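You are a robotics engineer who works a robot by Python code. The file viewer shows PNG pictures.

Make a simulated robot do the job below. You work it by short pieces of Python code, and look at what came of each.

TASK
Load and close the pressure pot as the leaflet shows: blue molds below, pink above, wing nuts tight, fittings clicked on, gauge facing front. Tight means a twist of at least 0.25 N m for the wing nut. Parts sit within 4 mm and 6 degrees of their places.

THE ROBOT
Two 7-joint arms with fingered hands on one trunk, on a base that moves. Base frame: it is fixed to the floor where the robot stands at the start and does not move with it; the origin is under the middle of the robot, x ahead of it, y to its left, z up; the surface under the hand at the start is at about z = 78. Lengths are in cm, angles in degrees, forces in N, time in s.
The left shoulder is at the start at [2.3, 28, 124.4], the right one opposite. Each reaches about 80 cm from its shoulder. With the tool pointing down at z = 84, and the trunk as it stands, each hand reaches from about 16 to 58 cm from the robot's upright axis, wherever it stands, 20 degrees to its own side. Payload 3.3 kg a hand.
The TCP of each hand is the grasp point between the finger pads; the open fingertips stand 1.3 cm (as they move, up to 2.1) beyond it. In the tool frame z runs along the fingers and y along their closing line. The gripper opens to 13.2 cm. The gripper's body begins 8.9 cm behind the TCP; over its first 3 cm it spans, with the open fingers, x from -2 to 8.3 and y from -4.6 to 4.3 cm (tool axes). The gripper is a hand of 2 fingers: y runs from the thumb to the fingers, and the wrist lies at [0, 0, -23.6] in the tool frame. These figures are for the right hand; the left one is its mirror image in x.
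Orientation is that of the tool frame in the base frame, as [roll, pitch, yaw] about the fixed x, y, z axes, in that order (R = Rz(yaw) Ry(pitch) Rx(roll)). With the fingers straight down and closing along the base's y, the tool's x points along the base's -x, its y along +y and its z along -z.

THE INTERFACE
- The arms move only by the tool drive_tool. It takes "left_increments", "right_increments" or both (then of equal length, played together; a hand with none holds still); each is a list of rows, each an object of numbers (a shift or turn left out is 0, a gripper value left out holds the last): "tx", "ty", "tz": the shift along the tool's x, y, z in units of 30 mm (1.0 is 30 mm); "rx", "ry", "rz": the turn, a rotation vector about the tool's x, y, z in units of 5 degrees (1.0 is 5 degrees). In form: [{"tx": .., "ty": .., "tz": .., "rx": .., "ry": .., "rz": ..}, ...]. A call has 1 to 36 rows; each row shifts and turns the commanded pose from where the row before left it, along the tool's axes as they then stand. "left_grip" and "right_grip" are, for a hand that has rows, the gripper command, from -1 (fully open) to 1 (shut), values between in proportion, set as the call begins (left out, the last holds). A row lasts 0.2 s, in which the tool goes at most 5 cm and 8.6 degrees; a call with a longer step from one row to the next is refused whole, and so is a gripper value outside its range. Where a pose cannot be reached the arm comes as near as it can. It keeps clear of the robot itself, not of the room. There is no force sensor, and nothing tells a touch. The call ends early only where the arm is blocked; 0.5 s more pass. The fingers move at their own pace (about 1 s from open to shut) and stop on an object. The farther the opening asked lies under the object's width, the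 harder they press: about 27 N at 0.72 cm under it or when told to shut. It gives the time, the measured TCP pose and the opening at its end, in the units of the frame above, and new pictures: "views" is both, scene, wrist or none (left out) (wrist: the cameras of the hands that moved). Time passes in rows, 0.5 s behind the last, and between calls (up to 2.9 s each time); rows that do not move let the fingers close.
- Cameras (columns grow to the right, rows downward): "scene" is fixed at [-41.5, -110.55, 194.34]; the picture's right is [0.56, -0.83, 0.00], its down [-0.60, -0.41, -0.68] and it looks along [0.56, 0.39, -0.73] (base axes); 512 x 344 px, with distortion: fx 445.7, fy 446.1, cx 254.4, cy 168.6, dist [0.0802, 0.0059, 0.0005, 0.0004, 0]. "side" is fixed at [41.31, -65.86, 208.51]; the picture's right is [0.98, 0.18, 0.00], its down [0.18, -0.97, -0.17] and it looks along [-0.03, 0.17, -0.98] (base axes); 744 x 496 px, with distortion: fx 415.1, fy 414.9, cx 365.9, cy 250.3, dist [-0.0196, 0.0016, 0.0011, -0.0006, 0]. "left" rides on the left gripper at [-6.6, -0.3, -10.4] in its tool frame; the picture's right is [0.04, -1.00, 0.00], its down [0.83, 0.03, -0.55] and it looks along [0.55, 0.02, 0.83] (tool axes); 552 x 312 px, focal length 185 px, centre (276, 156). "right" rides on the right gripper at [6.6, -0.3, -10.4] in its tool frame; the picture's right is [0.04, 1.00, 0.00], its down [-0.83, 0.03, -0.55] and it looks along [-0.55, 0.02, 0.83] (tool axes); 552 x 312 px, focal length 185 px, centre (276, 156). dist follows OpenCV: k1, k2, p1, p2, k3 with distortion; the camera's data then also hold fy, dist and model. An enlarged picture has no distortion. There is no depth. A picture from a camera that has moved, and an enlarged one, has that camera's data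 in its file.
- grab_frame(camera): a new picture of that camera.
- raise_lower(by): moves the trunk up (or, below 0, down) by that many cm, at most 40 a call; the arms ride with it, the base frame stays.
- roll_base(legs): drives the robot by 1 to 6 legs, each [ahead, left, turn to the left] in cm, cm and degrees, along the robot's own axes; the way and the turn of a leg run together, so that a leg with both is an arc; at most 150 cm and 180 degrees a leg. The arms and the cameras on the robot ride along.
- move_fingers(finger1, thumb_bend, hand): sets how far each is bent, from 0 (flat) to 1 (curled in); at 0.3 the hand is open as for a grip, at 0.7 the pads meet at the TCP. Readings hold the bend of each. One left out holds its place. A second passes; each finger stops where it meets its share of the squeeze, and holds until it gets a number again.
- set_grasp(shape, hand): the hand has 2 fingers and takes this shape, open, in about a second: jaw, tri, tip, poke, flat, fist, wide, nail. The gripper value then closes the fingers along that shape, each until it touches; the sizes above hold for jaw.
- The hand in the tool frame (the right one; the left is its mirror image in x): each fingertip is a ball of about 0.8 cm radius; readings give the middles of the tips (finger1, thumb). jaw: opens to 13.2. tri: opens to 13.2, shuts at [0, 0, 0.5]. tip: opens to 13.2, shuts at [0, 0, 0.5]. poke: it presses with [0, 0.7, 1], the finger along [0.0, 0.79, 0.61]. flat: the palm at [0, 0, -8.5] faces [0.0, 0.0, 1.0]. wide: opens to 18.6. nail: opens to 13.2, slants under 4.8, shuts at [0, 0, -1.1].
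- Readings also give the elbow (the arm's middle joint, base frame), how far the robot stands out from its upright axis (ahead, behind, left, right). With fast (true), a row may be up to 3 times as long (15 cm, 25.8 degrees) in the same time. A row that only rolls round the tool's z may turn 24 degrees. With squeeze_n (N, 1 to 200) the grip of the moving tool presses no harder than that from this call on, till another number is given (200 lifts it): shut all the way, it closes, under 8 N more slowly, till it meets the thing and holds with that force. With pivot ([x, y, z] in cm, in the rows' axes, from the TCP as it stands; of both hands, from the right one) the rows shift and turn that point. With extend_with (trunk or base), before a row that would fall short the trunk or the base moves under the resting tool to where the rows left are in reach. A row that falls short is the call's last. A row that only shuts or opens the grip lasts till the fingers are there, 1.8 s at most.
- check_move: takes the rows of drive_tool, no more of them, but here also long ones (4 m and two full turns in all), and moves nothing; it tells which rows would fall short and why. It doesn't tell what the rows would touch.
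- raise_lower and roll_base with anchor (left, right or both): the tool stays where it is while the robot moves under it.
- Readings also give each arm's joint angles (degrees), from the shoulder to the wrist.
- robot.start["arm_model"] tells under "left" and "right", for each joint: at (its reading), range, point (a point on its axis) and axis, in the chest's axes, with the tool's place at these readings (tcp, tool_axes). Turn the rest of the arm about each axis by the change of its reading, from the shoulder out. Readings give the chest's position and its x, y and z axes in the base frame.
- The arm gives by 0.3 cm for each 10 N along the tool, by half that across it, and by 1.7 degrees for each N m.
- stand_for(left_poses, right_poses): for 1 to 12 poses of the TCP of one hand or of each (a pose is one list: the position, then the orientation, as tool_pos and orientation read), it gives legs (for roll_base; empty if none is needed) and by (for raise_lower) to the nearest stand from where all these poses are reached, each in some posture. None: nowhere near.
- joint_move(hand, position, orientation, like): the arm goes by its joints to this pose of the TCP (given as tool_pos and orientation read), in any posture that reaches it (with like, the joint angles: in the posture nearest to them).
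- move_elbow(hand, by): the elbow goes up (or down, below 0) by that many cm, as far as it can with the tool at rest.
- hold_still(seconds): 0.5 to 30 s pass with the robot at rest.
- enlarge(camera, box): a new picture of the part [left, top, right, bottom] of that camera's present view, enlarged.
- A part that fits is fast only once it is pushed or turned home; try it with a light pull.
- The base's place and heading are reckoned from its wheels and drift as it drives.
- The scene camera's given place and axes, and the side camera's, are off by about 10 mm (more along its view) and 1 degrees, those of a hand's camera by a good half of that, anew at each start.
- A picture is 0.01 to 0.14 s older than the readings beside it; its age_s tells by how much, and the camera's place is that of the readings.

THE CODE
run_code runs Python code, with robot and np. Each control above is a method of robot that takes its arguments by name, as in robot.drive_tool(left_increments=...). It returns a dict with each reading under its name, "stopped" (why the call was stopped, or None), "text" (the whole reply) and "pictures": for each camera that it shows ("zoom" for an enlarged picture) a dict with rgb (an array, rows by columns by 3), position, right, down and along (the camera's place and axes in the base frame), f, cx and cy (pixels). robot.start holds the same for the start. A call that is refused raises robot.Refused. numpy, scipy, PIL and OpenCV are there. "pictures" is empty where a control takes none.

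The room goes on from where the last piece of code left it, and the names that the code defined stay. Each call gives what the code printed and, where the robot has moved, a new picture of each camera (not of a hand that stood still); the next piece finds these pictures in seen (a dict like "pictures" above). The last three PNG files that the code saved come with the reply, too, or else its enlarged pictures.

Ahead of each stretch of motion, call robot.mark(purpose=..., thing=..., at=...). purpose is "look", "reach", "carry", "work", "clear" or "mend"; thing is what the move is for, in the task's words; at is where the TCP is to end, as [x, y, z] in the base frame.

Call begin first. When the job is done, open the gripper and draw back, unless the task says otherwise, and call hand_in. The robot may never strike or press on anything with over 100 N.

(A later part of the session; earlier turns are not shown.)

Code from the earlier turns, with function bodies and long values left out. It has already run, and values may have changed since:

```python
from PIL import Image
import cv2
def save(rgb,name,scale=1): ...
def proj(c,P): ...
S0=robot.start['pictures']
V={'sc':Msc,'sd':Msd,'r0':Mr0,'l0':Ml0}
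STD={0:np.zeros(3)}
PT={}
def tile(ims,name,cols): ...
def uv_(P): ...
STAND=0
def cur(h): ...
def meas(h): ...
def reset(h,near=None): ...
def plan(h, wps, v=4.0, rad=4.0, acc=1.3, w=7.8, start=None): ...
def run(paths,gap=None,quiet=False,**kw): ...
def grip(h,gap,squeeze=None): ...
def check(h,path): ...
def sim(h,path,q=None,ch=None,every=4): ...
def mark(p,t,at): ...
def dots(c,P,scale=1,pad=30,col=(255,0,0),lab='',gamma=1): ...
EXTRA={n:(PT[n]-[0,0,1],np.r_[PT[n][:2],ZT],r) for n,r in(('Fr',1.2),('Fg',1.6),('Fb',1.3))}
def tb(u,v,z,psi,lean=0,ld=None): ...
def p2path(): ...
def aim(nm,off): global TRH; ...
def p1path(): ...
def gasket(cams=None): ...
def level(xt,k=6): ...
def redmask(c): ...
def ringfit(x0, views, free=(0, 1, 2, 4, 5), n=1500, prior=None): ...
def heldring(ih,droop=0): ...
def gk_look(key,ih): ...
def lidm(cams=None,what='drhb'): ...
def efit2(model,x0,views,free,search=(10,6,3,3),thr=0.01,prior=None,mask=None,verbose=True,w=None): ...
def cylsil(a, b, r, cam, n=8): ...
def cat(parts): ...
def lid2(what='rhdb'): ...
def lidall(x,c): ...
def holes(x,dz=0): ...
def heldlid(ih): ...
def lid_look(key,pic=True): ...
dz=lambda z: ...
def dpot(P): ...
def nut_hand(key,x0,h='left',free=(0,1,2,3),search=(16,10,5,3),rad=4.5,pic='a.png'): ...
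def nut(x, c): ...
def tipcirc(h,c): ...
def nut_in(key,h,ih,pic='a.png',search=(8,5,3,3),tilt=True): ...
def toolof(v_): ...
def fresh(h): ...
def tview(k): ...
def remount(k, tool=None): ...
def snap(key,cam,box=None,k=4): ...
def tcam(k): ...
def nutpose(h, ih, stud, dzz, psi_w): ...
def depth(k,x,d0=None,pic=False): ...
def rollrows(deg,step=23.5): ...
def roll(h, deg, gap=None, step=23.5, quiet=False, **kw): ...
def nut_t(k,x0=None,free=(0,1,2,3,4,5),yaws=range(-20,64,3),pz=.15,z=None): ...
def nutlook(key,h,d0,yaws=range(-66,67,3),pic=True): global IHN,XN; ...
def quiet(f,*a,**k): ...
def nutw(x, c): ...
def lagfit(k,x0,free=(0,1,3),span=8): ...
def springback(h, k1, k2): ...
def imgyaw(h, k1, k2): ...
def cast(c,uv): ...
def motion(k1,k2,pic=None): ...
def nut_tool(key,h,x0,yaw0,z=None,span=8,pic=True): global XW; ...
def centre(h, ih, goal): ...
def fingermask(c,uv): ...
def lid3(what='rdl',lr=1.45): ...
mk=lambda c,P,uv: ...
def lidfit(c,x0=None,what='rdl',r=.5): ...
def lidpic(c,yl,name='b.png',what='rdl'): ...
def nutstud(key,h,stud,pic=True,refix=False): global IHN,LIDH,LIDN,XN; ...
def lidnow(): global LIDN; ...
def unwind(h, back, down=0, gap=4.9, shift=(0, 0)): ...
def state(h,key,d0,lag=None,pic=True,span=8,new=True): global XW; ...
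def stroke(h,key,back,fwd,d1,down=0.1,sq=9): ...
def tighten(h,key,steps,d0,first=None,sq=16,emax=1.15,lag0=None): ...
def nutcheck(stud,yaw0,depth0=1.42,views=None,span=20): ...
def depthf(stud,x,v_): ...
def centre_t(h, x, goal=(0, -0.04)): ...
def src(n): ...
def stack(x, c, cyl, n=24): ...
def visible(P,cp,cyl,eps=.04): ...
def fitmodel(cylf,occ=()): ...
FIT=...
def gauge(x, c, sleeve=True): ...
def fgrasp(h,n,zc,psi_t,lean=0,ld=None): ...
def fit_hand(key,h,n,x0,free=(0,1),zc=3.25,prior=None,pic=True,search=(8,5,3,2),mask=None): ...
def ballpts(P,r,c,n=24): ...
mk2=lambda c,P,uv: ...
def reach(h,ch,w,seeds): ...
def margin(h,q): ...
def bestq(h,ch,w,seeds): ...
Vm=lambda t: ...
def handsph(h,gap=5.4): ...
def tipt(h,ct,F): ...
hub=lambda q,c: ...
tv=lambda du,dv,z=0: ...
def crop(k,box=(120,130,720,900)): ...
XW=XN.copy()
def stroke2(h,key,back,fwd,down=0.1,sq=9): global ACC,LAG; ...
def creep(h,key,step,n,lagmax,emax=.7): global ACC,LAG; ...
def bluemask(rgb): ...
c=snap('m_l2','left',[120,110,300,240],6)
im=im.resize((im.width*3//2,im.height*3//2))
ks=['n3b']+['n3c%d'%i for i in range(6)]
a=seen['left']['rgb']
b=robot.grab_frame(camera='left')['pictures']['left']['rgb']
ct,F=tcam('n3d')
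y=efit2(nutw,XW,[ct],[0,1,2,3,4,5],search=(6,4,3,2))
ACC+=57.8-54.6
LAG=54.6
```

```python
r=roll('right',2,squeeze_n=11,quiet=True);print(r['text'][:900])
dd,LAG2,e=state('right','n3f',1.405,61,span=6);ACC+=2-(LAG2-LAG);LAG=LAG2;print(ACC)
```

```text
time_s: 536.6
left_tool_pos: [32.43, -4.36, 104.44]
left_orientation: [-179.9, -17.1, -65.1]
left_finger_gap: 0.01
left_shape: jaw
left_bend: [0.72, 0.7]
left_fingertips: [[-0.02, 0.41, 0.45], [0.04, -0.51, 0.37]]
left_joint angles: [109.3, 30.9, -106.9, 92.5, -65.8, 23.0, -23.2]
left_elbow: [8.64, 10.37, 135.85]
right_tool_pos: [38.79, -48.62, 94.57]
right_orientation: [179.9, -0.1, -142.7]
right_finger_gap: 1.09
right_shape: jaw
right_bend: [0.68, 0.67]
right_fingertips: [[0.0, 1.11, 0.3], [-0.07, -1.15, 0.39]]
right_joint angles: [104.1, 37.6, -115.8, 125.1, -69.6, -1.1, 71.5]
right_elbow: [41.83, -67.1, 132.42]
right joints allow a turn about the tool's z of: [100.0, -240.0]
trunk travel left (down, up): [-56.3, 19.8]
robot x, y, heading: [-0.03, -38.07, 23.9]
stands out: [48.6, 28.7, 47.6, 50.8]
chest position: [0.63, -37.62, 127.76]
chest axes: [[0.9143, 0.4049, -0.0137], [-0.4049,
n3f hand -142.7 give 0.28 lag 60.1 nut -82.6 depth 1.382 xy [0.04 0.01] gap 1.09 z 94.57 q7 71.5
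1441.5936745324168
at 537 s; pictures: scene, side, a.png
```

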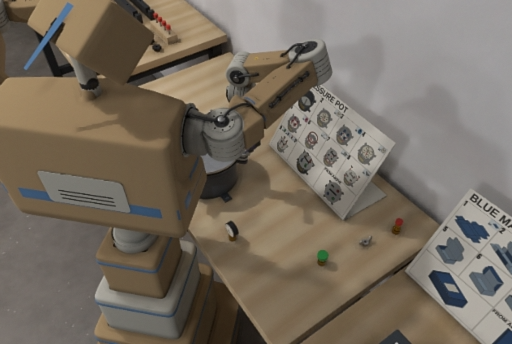

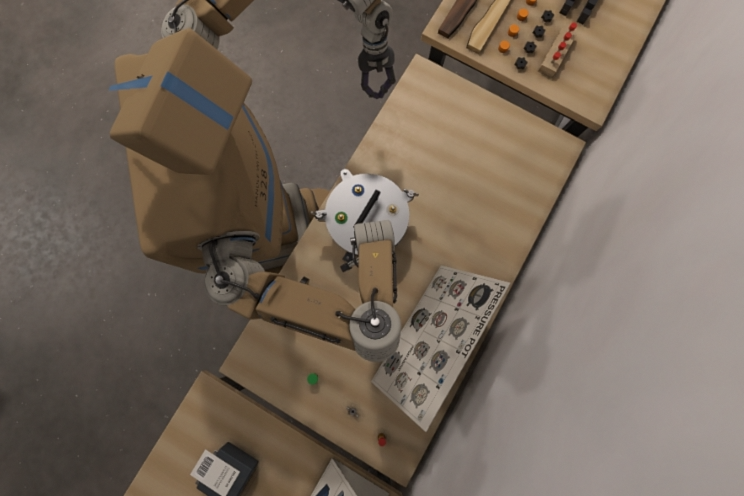

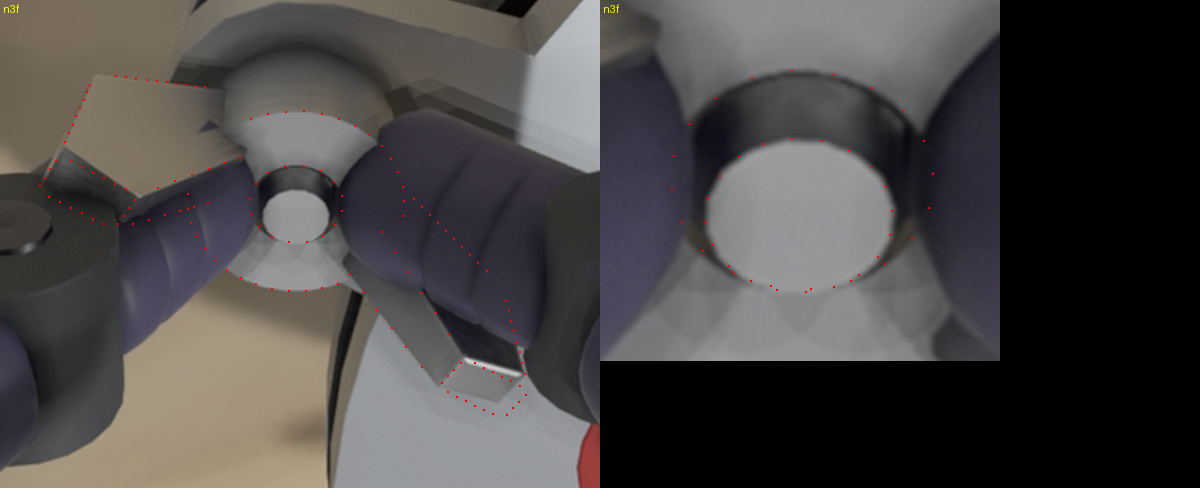

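```python
creep('right','n3g',3,4,64,emax=.75)
```

```text
n3g0 hand -145.9 give 0.08 lag 60.4 nut -85.5 depth 1.388 xy [0.04 0.02] gap 1.08 z 94.57 q7 74.6
   total 1444.3
n3g1 hand -148.9 give 0.08 lag 60.6 nut -88.3 depth 1.394 xy [0.04 0.02] gap 1.08 z 94.58 q7 77.5
   total 1447.2
n3g2 hand -151.9 give 0.08 lag 60.4 nut -91.5 depth 1.389 xy [0.04 0.02] gap 1.08 z 94.58 q7 80.5
   total 1450.3
n3g3 hand -154.9 give 0.08 lag 60.6 nut -94.3 depth 1.386 xy [0.04 0.02] gap 1.08 z 94.57 q7 83.5
   total 1453.2
at 541 s; pictures: scene, right, side, a.png
```

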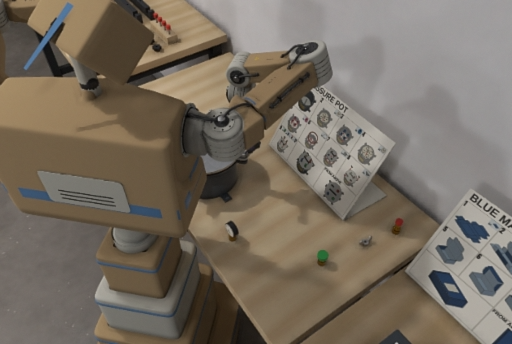

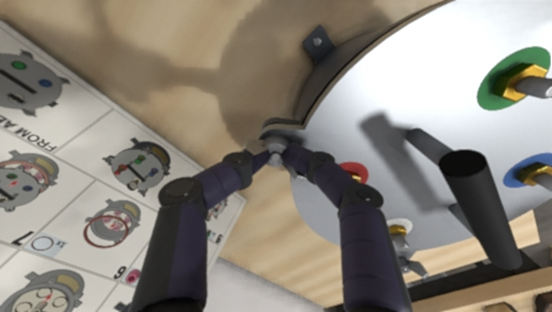

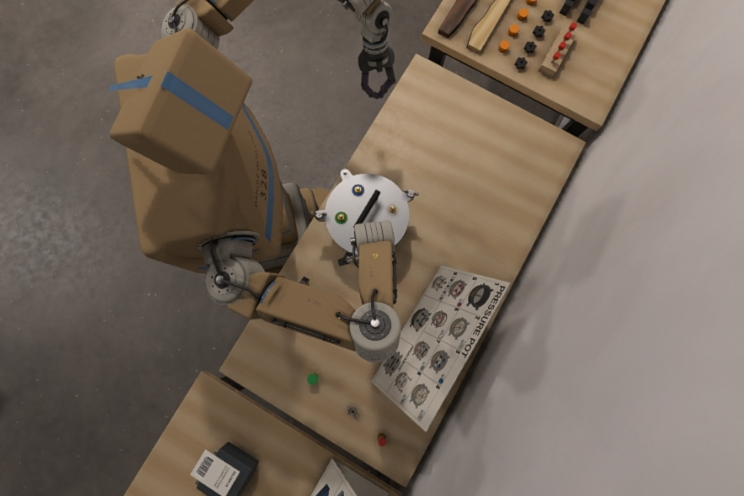

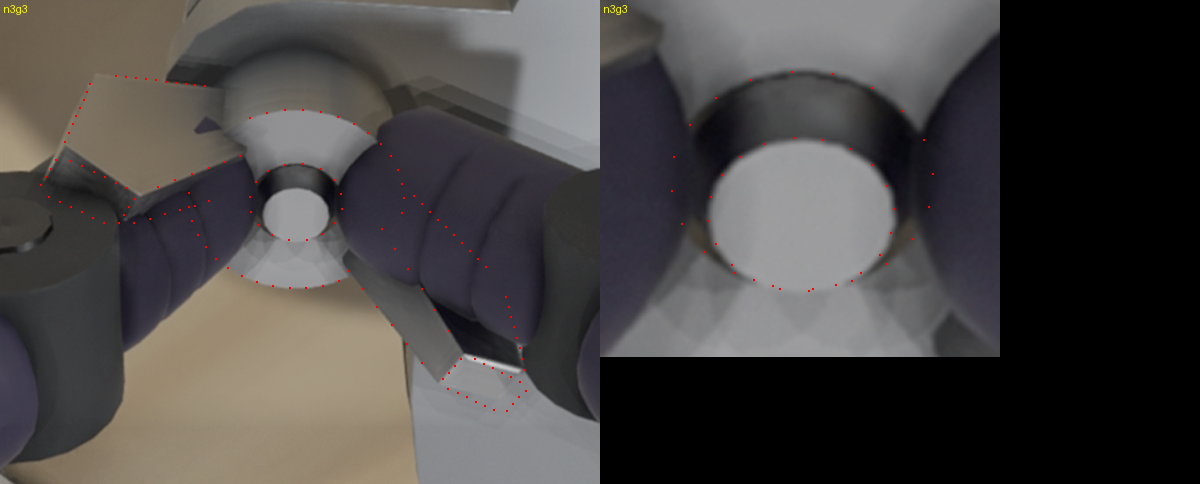

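```python
creep('right','n3h',3,14,62.5,emax=.6)
```

```text
n3h0 hand -157.7 give 0.28 lag 62.1 nut -95.6 depth 1.416 xy [0.03 0.02] gap 1.09 z 94.57 q7 86.3
   total 1454.6
n3h1 hand -160.8 give 0.18 lag 62.1 nut -98.7 depth 1.399 xy [0.02 0.01] gap 1.09 z 94.56 q7 89.2
   total 1457.6
n3h2 hand -163.8 give 0.18 lag 62.8 nut -101.0 depth 1.397 xy [0.02 0.01] gap 1.09 z 94.56 q7 92.0
   total 1459.9
at 543 s; pictures: scene, right, side, a.png
```

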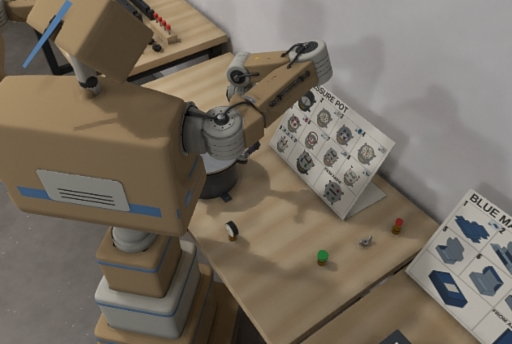

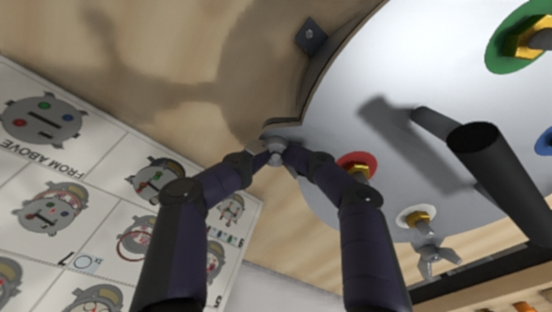

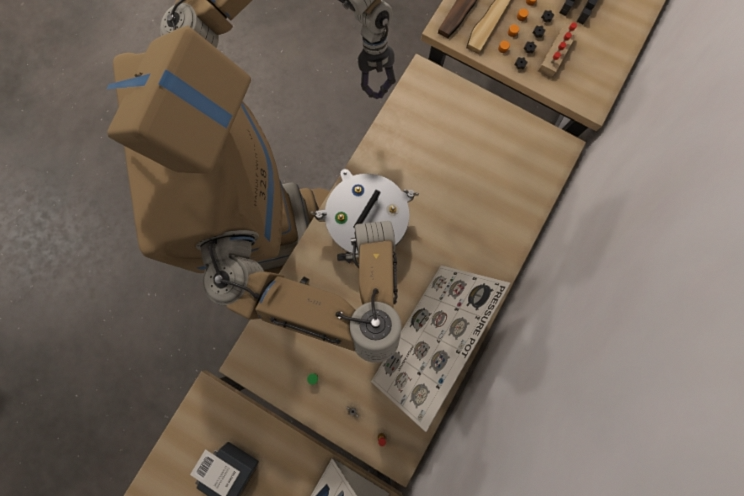

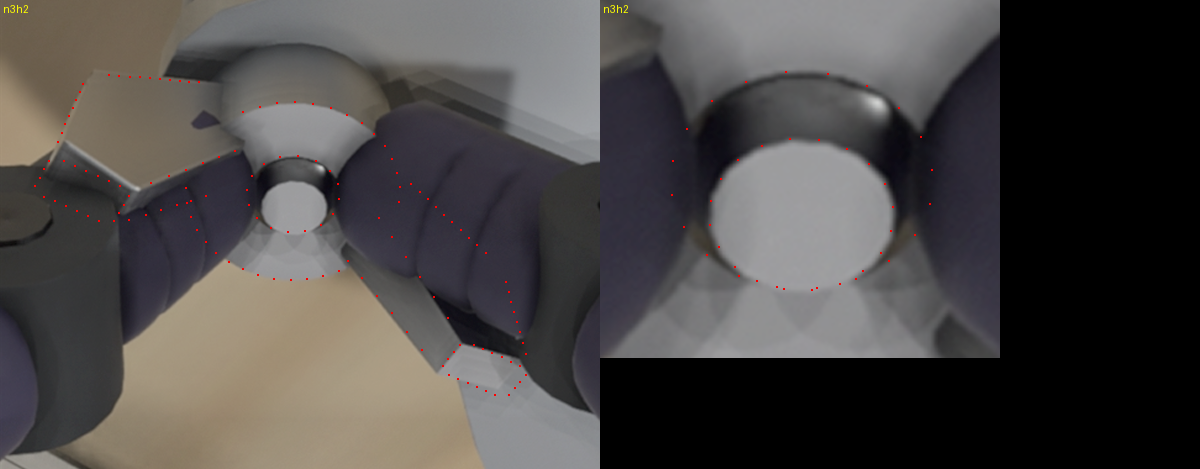

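```python
creep('right','n3i',3,6,67,emax=.7)
```

```text
n3i0 hand -166.9 give 0.08 lag 61.2 nut -105.7 depth 1.400 xy [0.03 0.04] gap 1.08 z 94.59 q7 95.6
   total 1464.6
n3i1 hand -169.8 give 0.18 lag 62.7 nut -107.1 depth 1.405 xy [0.03 0.05] gap 1.08 z 94.59 q7 98.0
   total 1466.0
n3i2 hand -172.6 give 0.38 lag 62.0 nut -110.6 depth 1.397 xy [0.03 0.05] gap 1.08 z 94.56 q7 100.8
   total 1469.8
n3i3 hand -175.7 give 0.28 lag 62.9 nut -112.8 depth 1.403 xy [0.03 0.06] gap 1.05 z 94.57 q7 103.8
   total 1471.9
n3i4 hand -178.8 give 0.18 lag 62.3 nut -116.5 depth 1.406 xy [0.03 0.06] gap 1.04 z 94.6 q7 107.0
   total 1475.4
n3i5 hand -181.7 give 0.28 lag 62.8 nut -118.9 depth 1.393 xy [0.03 0.05] gap 1.05 z 94.59 q7 109.8
   total 1477.9
at 547 s; pictures: scene, right, side, a.png
```

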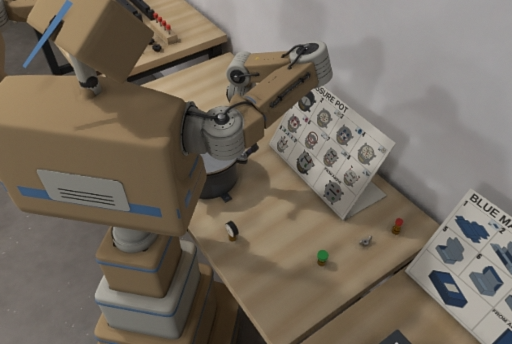

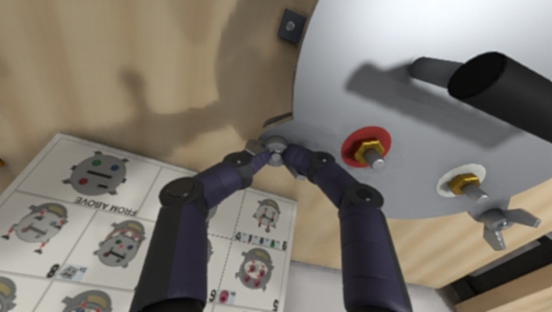

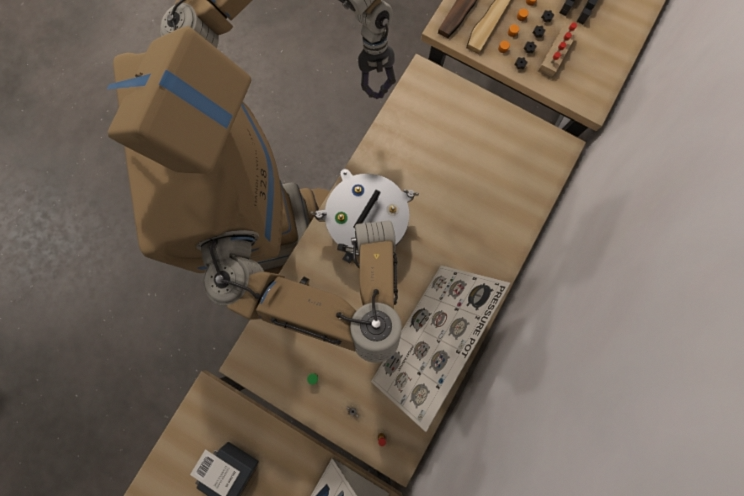

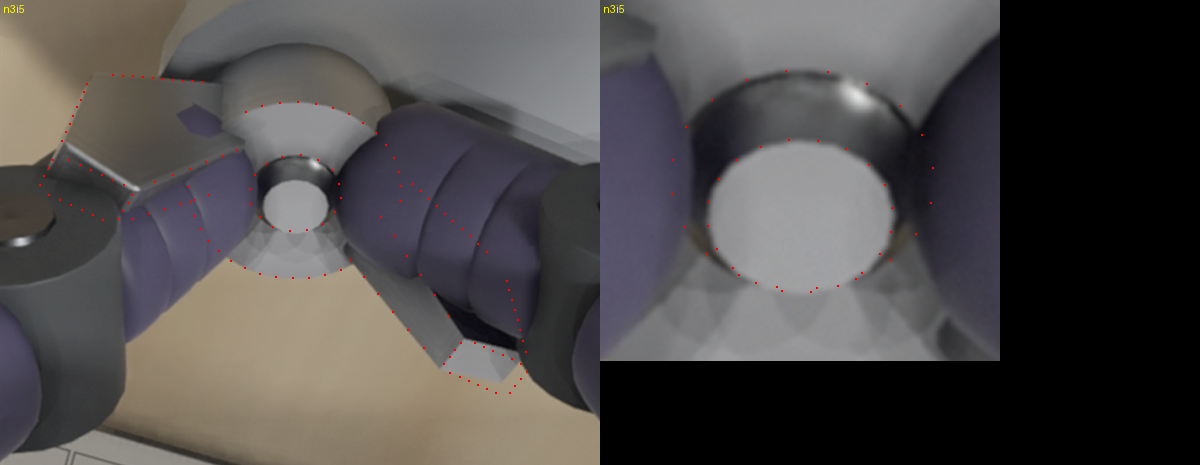

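```python
creep('right','n3j',5,6,67,emax=.65)
```

```text
n3j0 hand -186.4 give 0.58 lag 63.4 nut -123.0 depth 1.404 xy [0.02 0.05] gap 1.06 z 94.59 q7 114.3
   total 1482.3
n3j1 hand -191.5 give 0.48 lag 63.9 nut -127.6 depth 1.412 xy [0.02 0.05] gap 1.06 z 94.59 q7 119.6
   total 1486.9
n3j2 hand -196.4 give 0.58 lag 64.8 nut -131.6 depth 1.408 xy [0.02 0.07] gap 1.06 z 94.6 q7 124.5
   total 1490.9
n3j3 hand -201.1 give 0.88 lag 65.7 nut -135.4 depth 1.409 xy [0.02 0.08] gap 1.09 z 94.58 q7 129.2
   total 1495.0
at 549 s; pictures: scene, right, side, a.png
```

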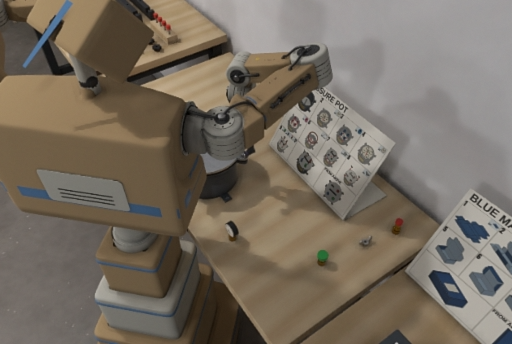

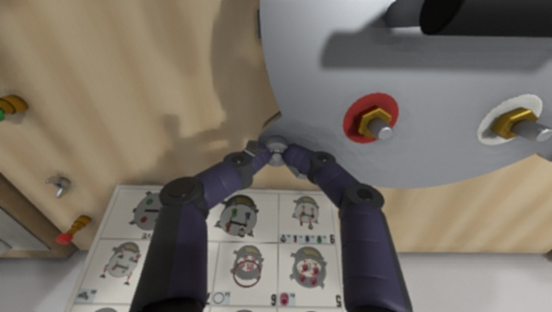

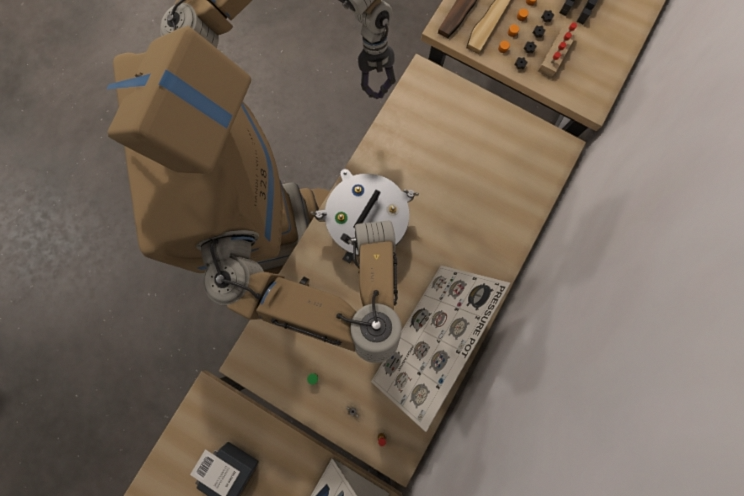

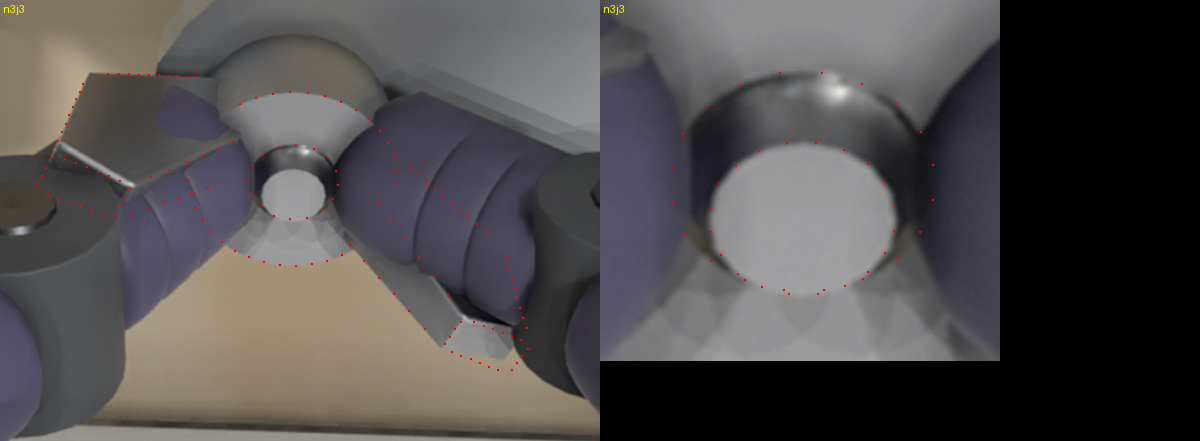

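```python
creep('right','n3k',5,1,67,emax=.65)
snap('t3','right',None,4)
mark('clear','wing nut',cur('right')+dz(5))
grip('right',4.9)
snap('t4','right',None,4);motion('t3','t4')
dd,lag,e=state('right','n3l',1.41,LAG,span=12)
print('nut world yaw',(meas('right')[3]+lag+STD[STAND][2])%180)
```

```text
n3k0 hand -206.4 give 0.58 lag 66.7 nut -139.7 depth 1.407 xy [0.09 0.08] gap 1.09 z 94.73 q7 134.8
   total 1499.0
right t 551.5 meas [  38.67  -48.59   94.76 -207.2     0.13   -0.18] err [-0.06  0.17  0.05 -0.22  0.13 -0.18] gap 5.0 q [101.9, 38.3, -113.4, 124.8, -71.4, -1.9, 135.2] elb [42.14, -67.57, 131.95]
 tips [[0.06, 3.36, 0.46], [0.06, -3.3, 0.48]] bend [0.55, 0.55]
turn [-0.03  0.05 -0.7 ] +- 0.01 shift [ 0.02  0.13 -0.  ] n [29 58 64  4] med 0.28
n3l hand -207.2 give -0.22 lag 65.6 nut -141.6 depth 1.409 xy [0.15 0.08] gap 5.0 z 94.76 q7 135.2
nut world yaw 38.35320837080209
at 552 s; pictures: scene, right, side, a.png
```

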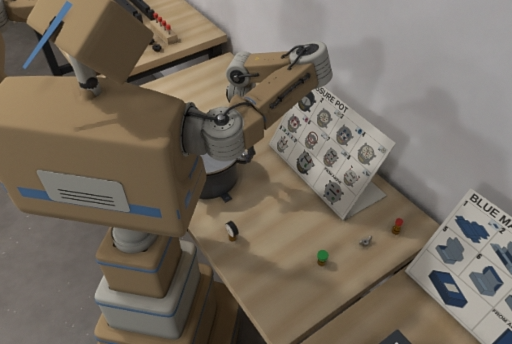

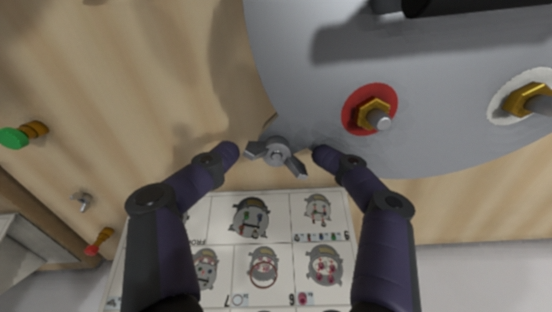

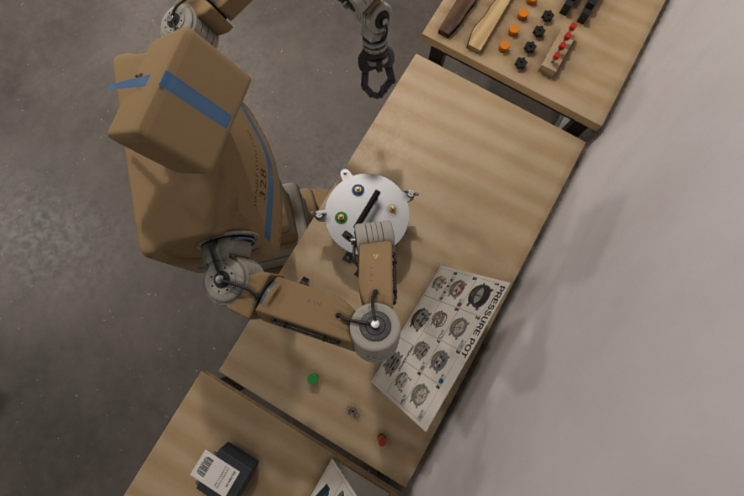

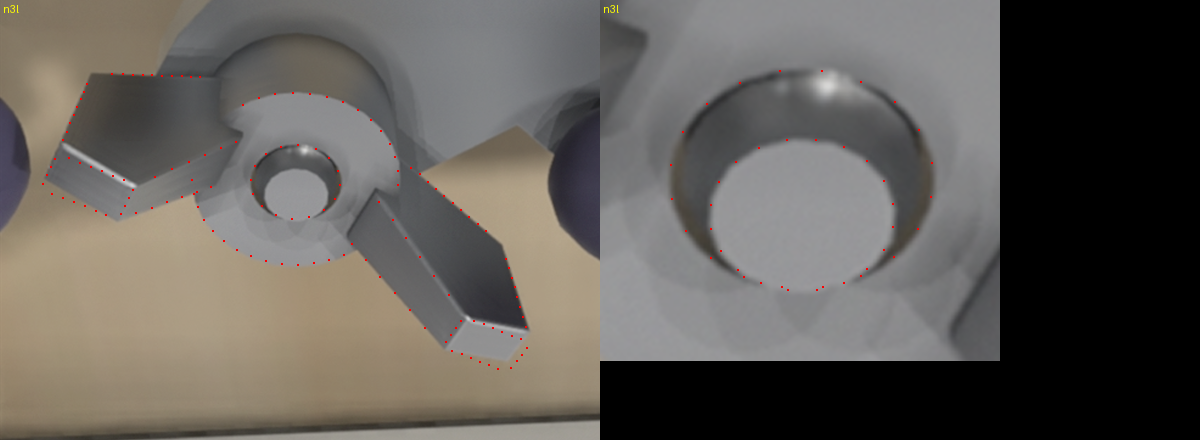

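```python
EXTRA['nutBR']=(PT['SBR']-[0,0,.2],PT['SBR']-[0,0,.1],2.6)
reset('left');c0=cur('left');print(c0)
E=tb(-32,33,83,180)
pa=plan('left',[tb(-24,32,100,155,6),E],v=4.0);q=sim('left',pa,every=3);r=check('left',pa)
```

```text
[ 32.4         -4.37       104.44       114.91503433  -7.29177009  15.46770152]
0 [ 31.8  -3.9 104.1 116.3  -7.1  14.7] [ 109.   31. -107.   93.  -66.   22.  -22.] 0.01 elbow [  9.  11. 136.]
3 [ 25.6   1.5 100.8 130.8  -4.9   6.7] [ 108.   41. -110.  106.  -71.   12.   -8.] 0.0 elbow [  5.  14. 134.]
6 [ 20.2   4.8  91.7 147.2  -2.2   2.2] [  97.   46. -115.  109.  -66.   -2.    4.] 0.0 elbow [  3.  15. 130.]
9 [ 16.8   6.6  83.7 158.9  -0.2   0.2] [  86.   47. -119.  103.  -58.  -10.    9.] 0.0 elbow [  2.  15. 125.]
10 [ 16.5   6.7  83.  160.    0.    0. ] [  85.   47. -120.  102.  -58.  -11.    9.] 0.01 elbow [  2.  15. 125.]
check 11 every row is in reach
left fingertips at the last pose, as now bent (base frame): [[16.6, 6.3, 82.6], [16.9, 7.2, 82.6]]
at 552 s; pictures: scene, side
```

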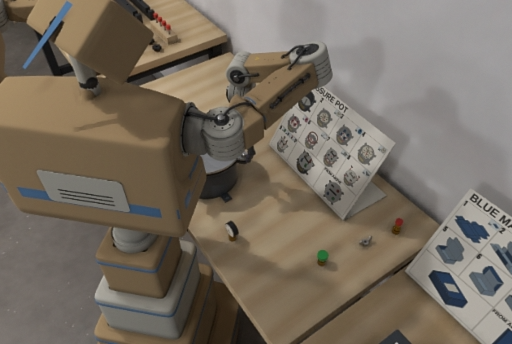

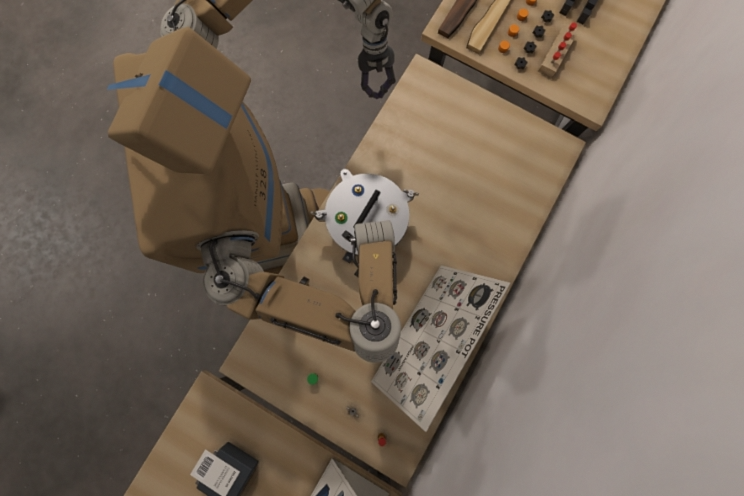

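```python
mark('mend','blue fitting',E)
run({'left':pa},{'left':11})
c=snap('lk1','left',None,3.5);save((255*(c['rgb']/255.)**.7).astype(np.uint8),'a.png')
```

```text
left t 554.2 meas [ 16.75   6.7   83.07 159.8   -0.28   0.1 ] err [ 0.22 -0.02  0.07 -0.22 -0.28  0.1 ] gap 10.86 q [83.9, 47.9, -118.4, 102.9, -57.8, -11.5, 8.7] elb [1.58, 15.14, 124.77]
at 554 s; pictures: scene, left, side, a.png
```

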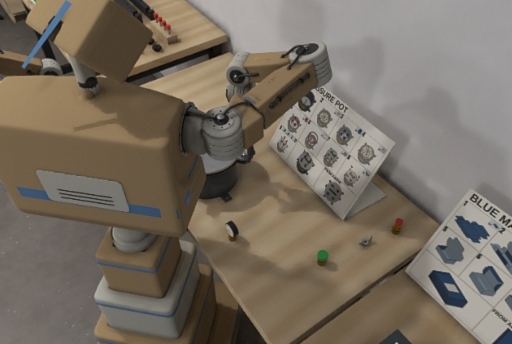

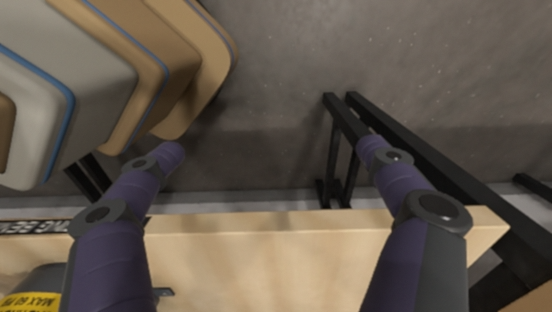

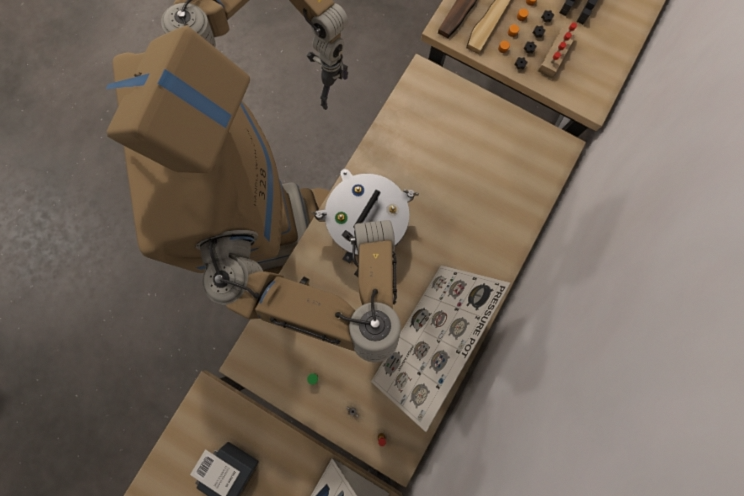

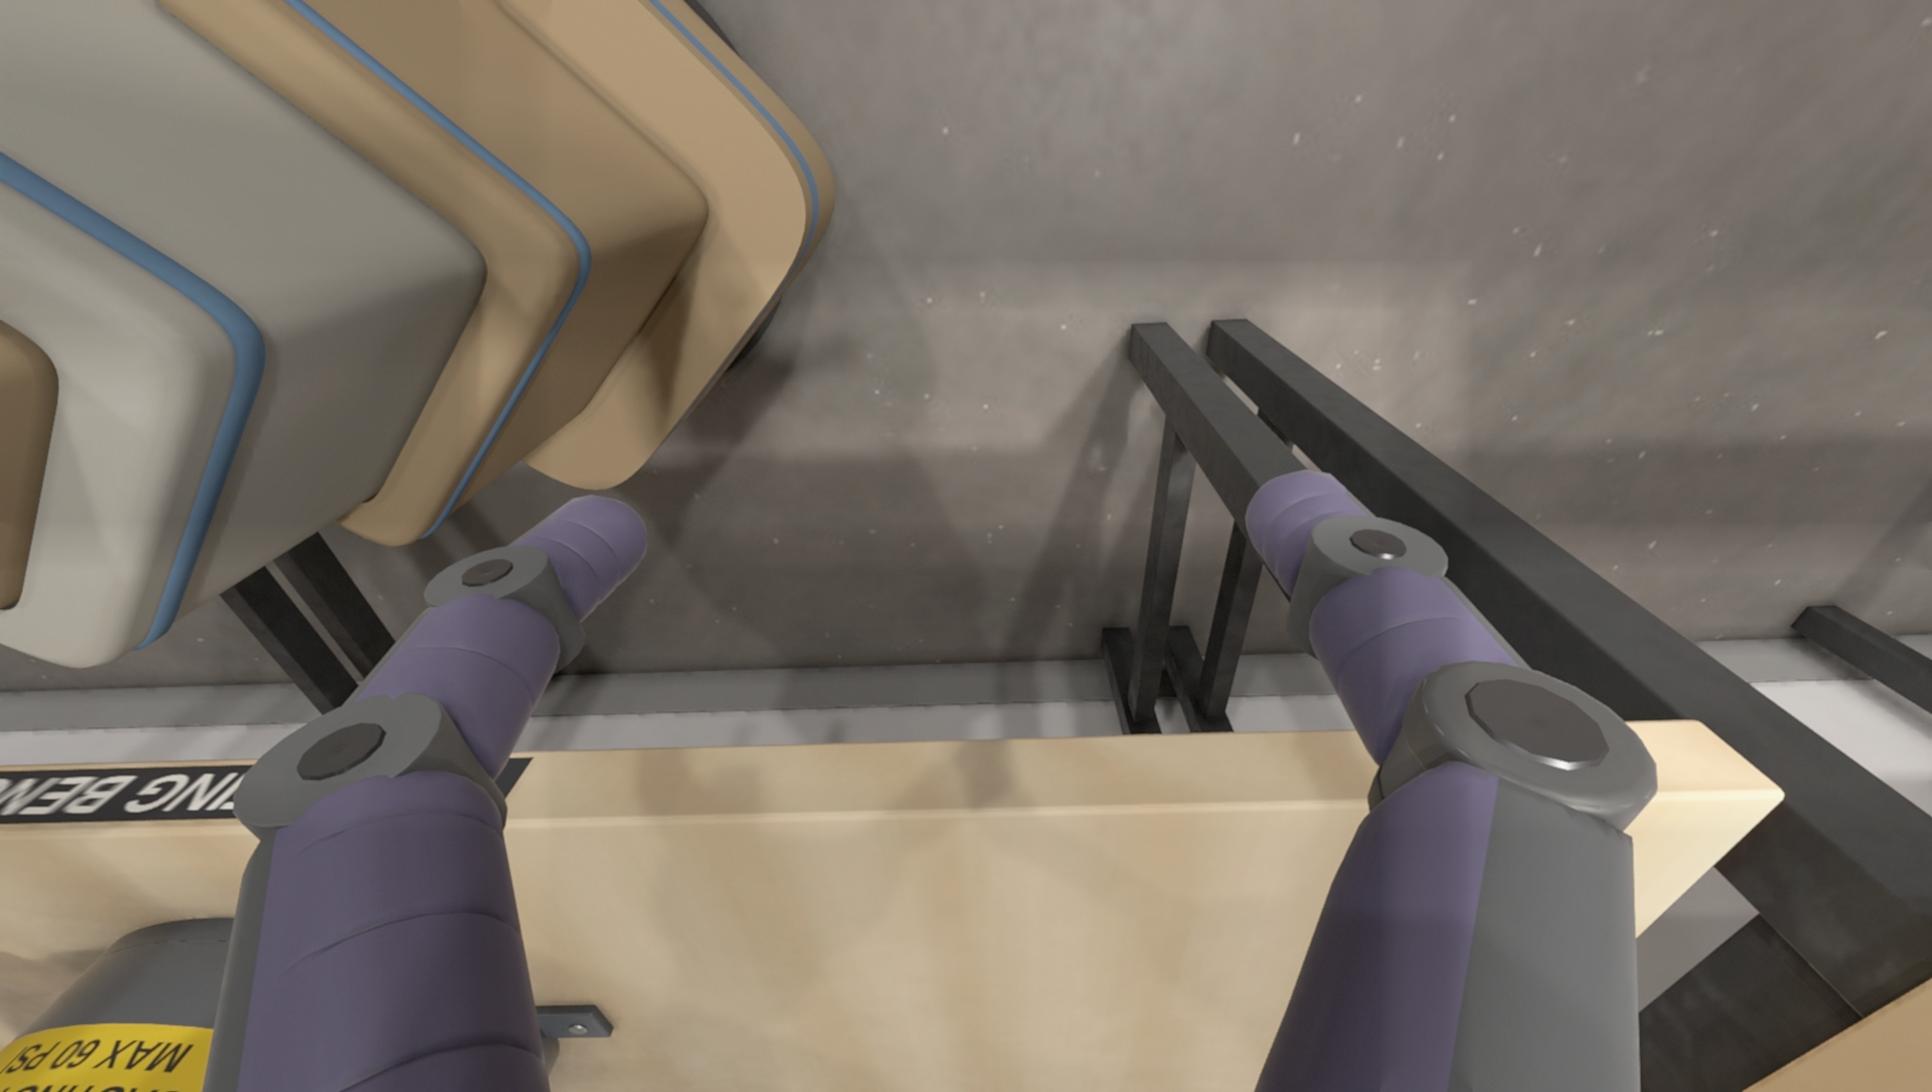

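```python
ims=[]
for k in('side','scene'):
    a=S0[k]['rgb'].astype(float);b=np.mean([robot.grab_frame(camera=k)['pictures'][k]['rgb'].astype(float) for _ in range(3)],0)
    a=cv2.GaussianBlur(a,(0,0),.8);b=cv2.GaussianBlur(b,(0,0),.8)
    ch=lambda z:z/(z.sum(2,keepdims=True)+15)
    d=np.clip(np.abs(ch(a)-ch(b)).sum(2)*2500,0,255).astype(np.uint8)
    im=np.dstack([np.maximum(d,b.mean(2)*.5),b.mean(2)*.5,b.mean(2)*.5]).astype(np.uint8)
    save(im,'a.png' if k=='side' else 'b.png',2.4 if k=='side' else 3)
c=snap('lk2','left',[150,0,552,215],4.8);save((255*(c['rgb']/255.)**.55).astype(np.uint8),'c.png')
```

```text
at 554 s; pictures: a.png, b.png, c.png
```

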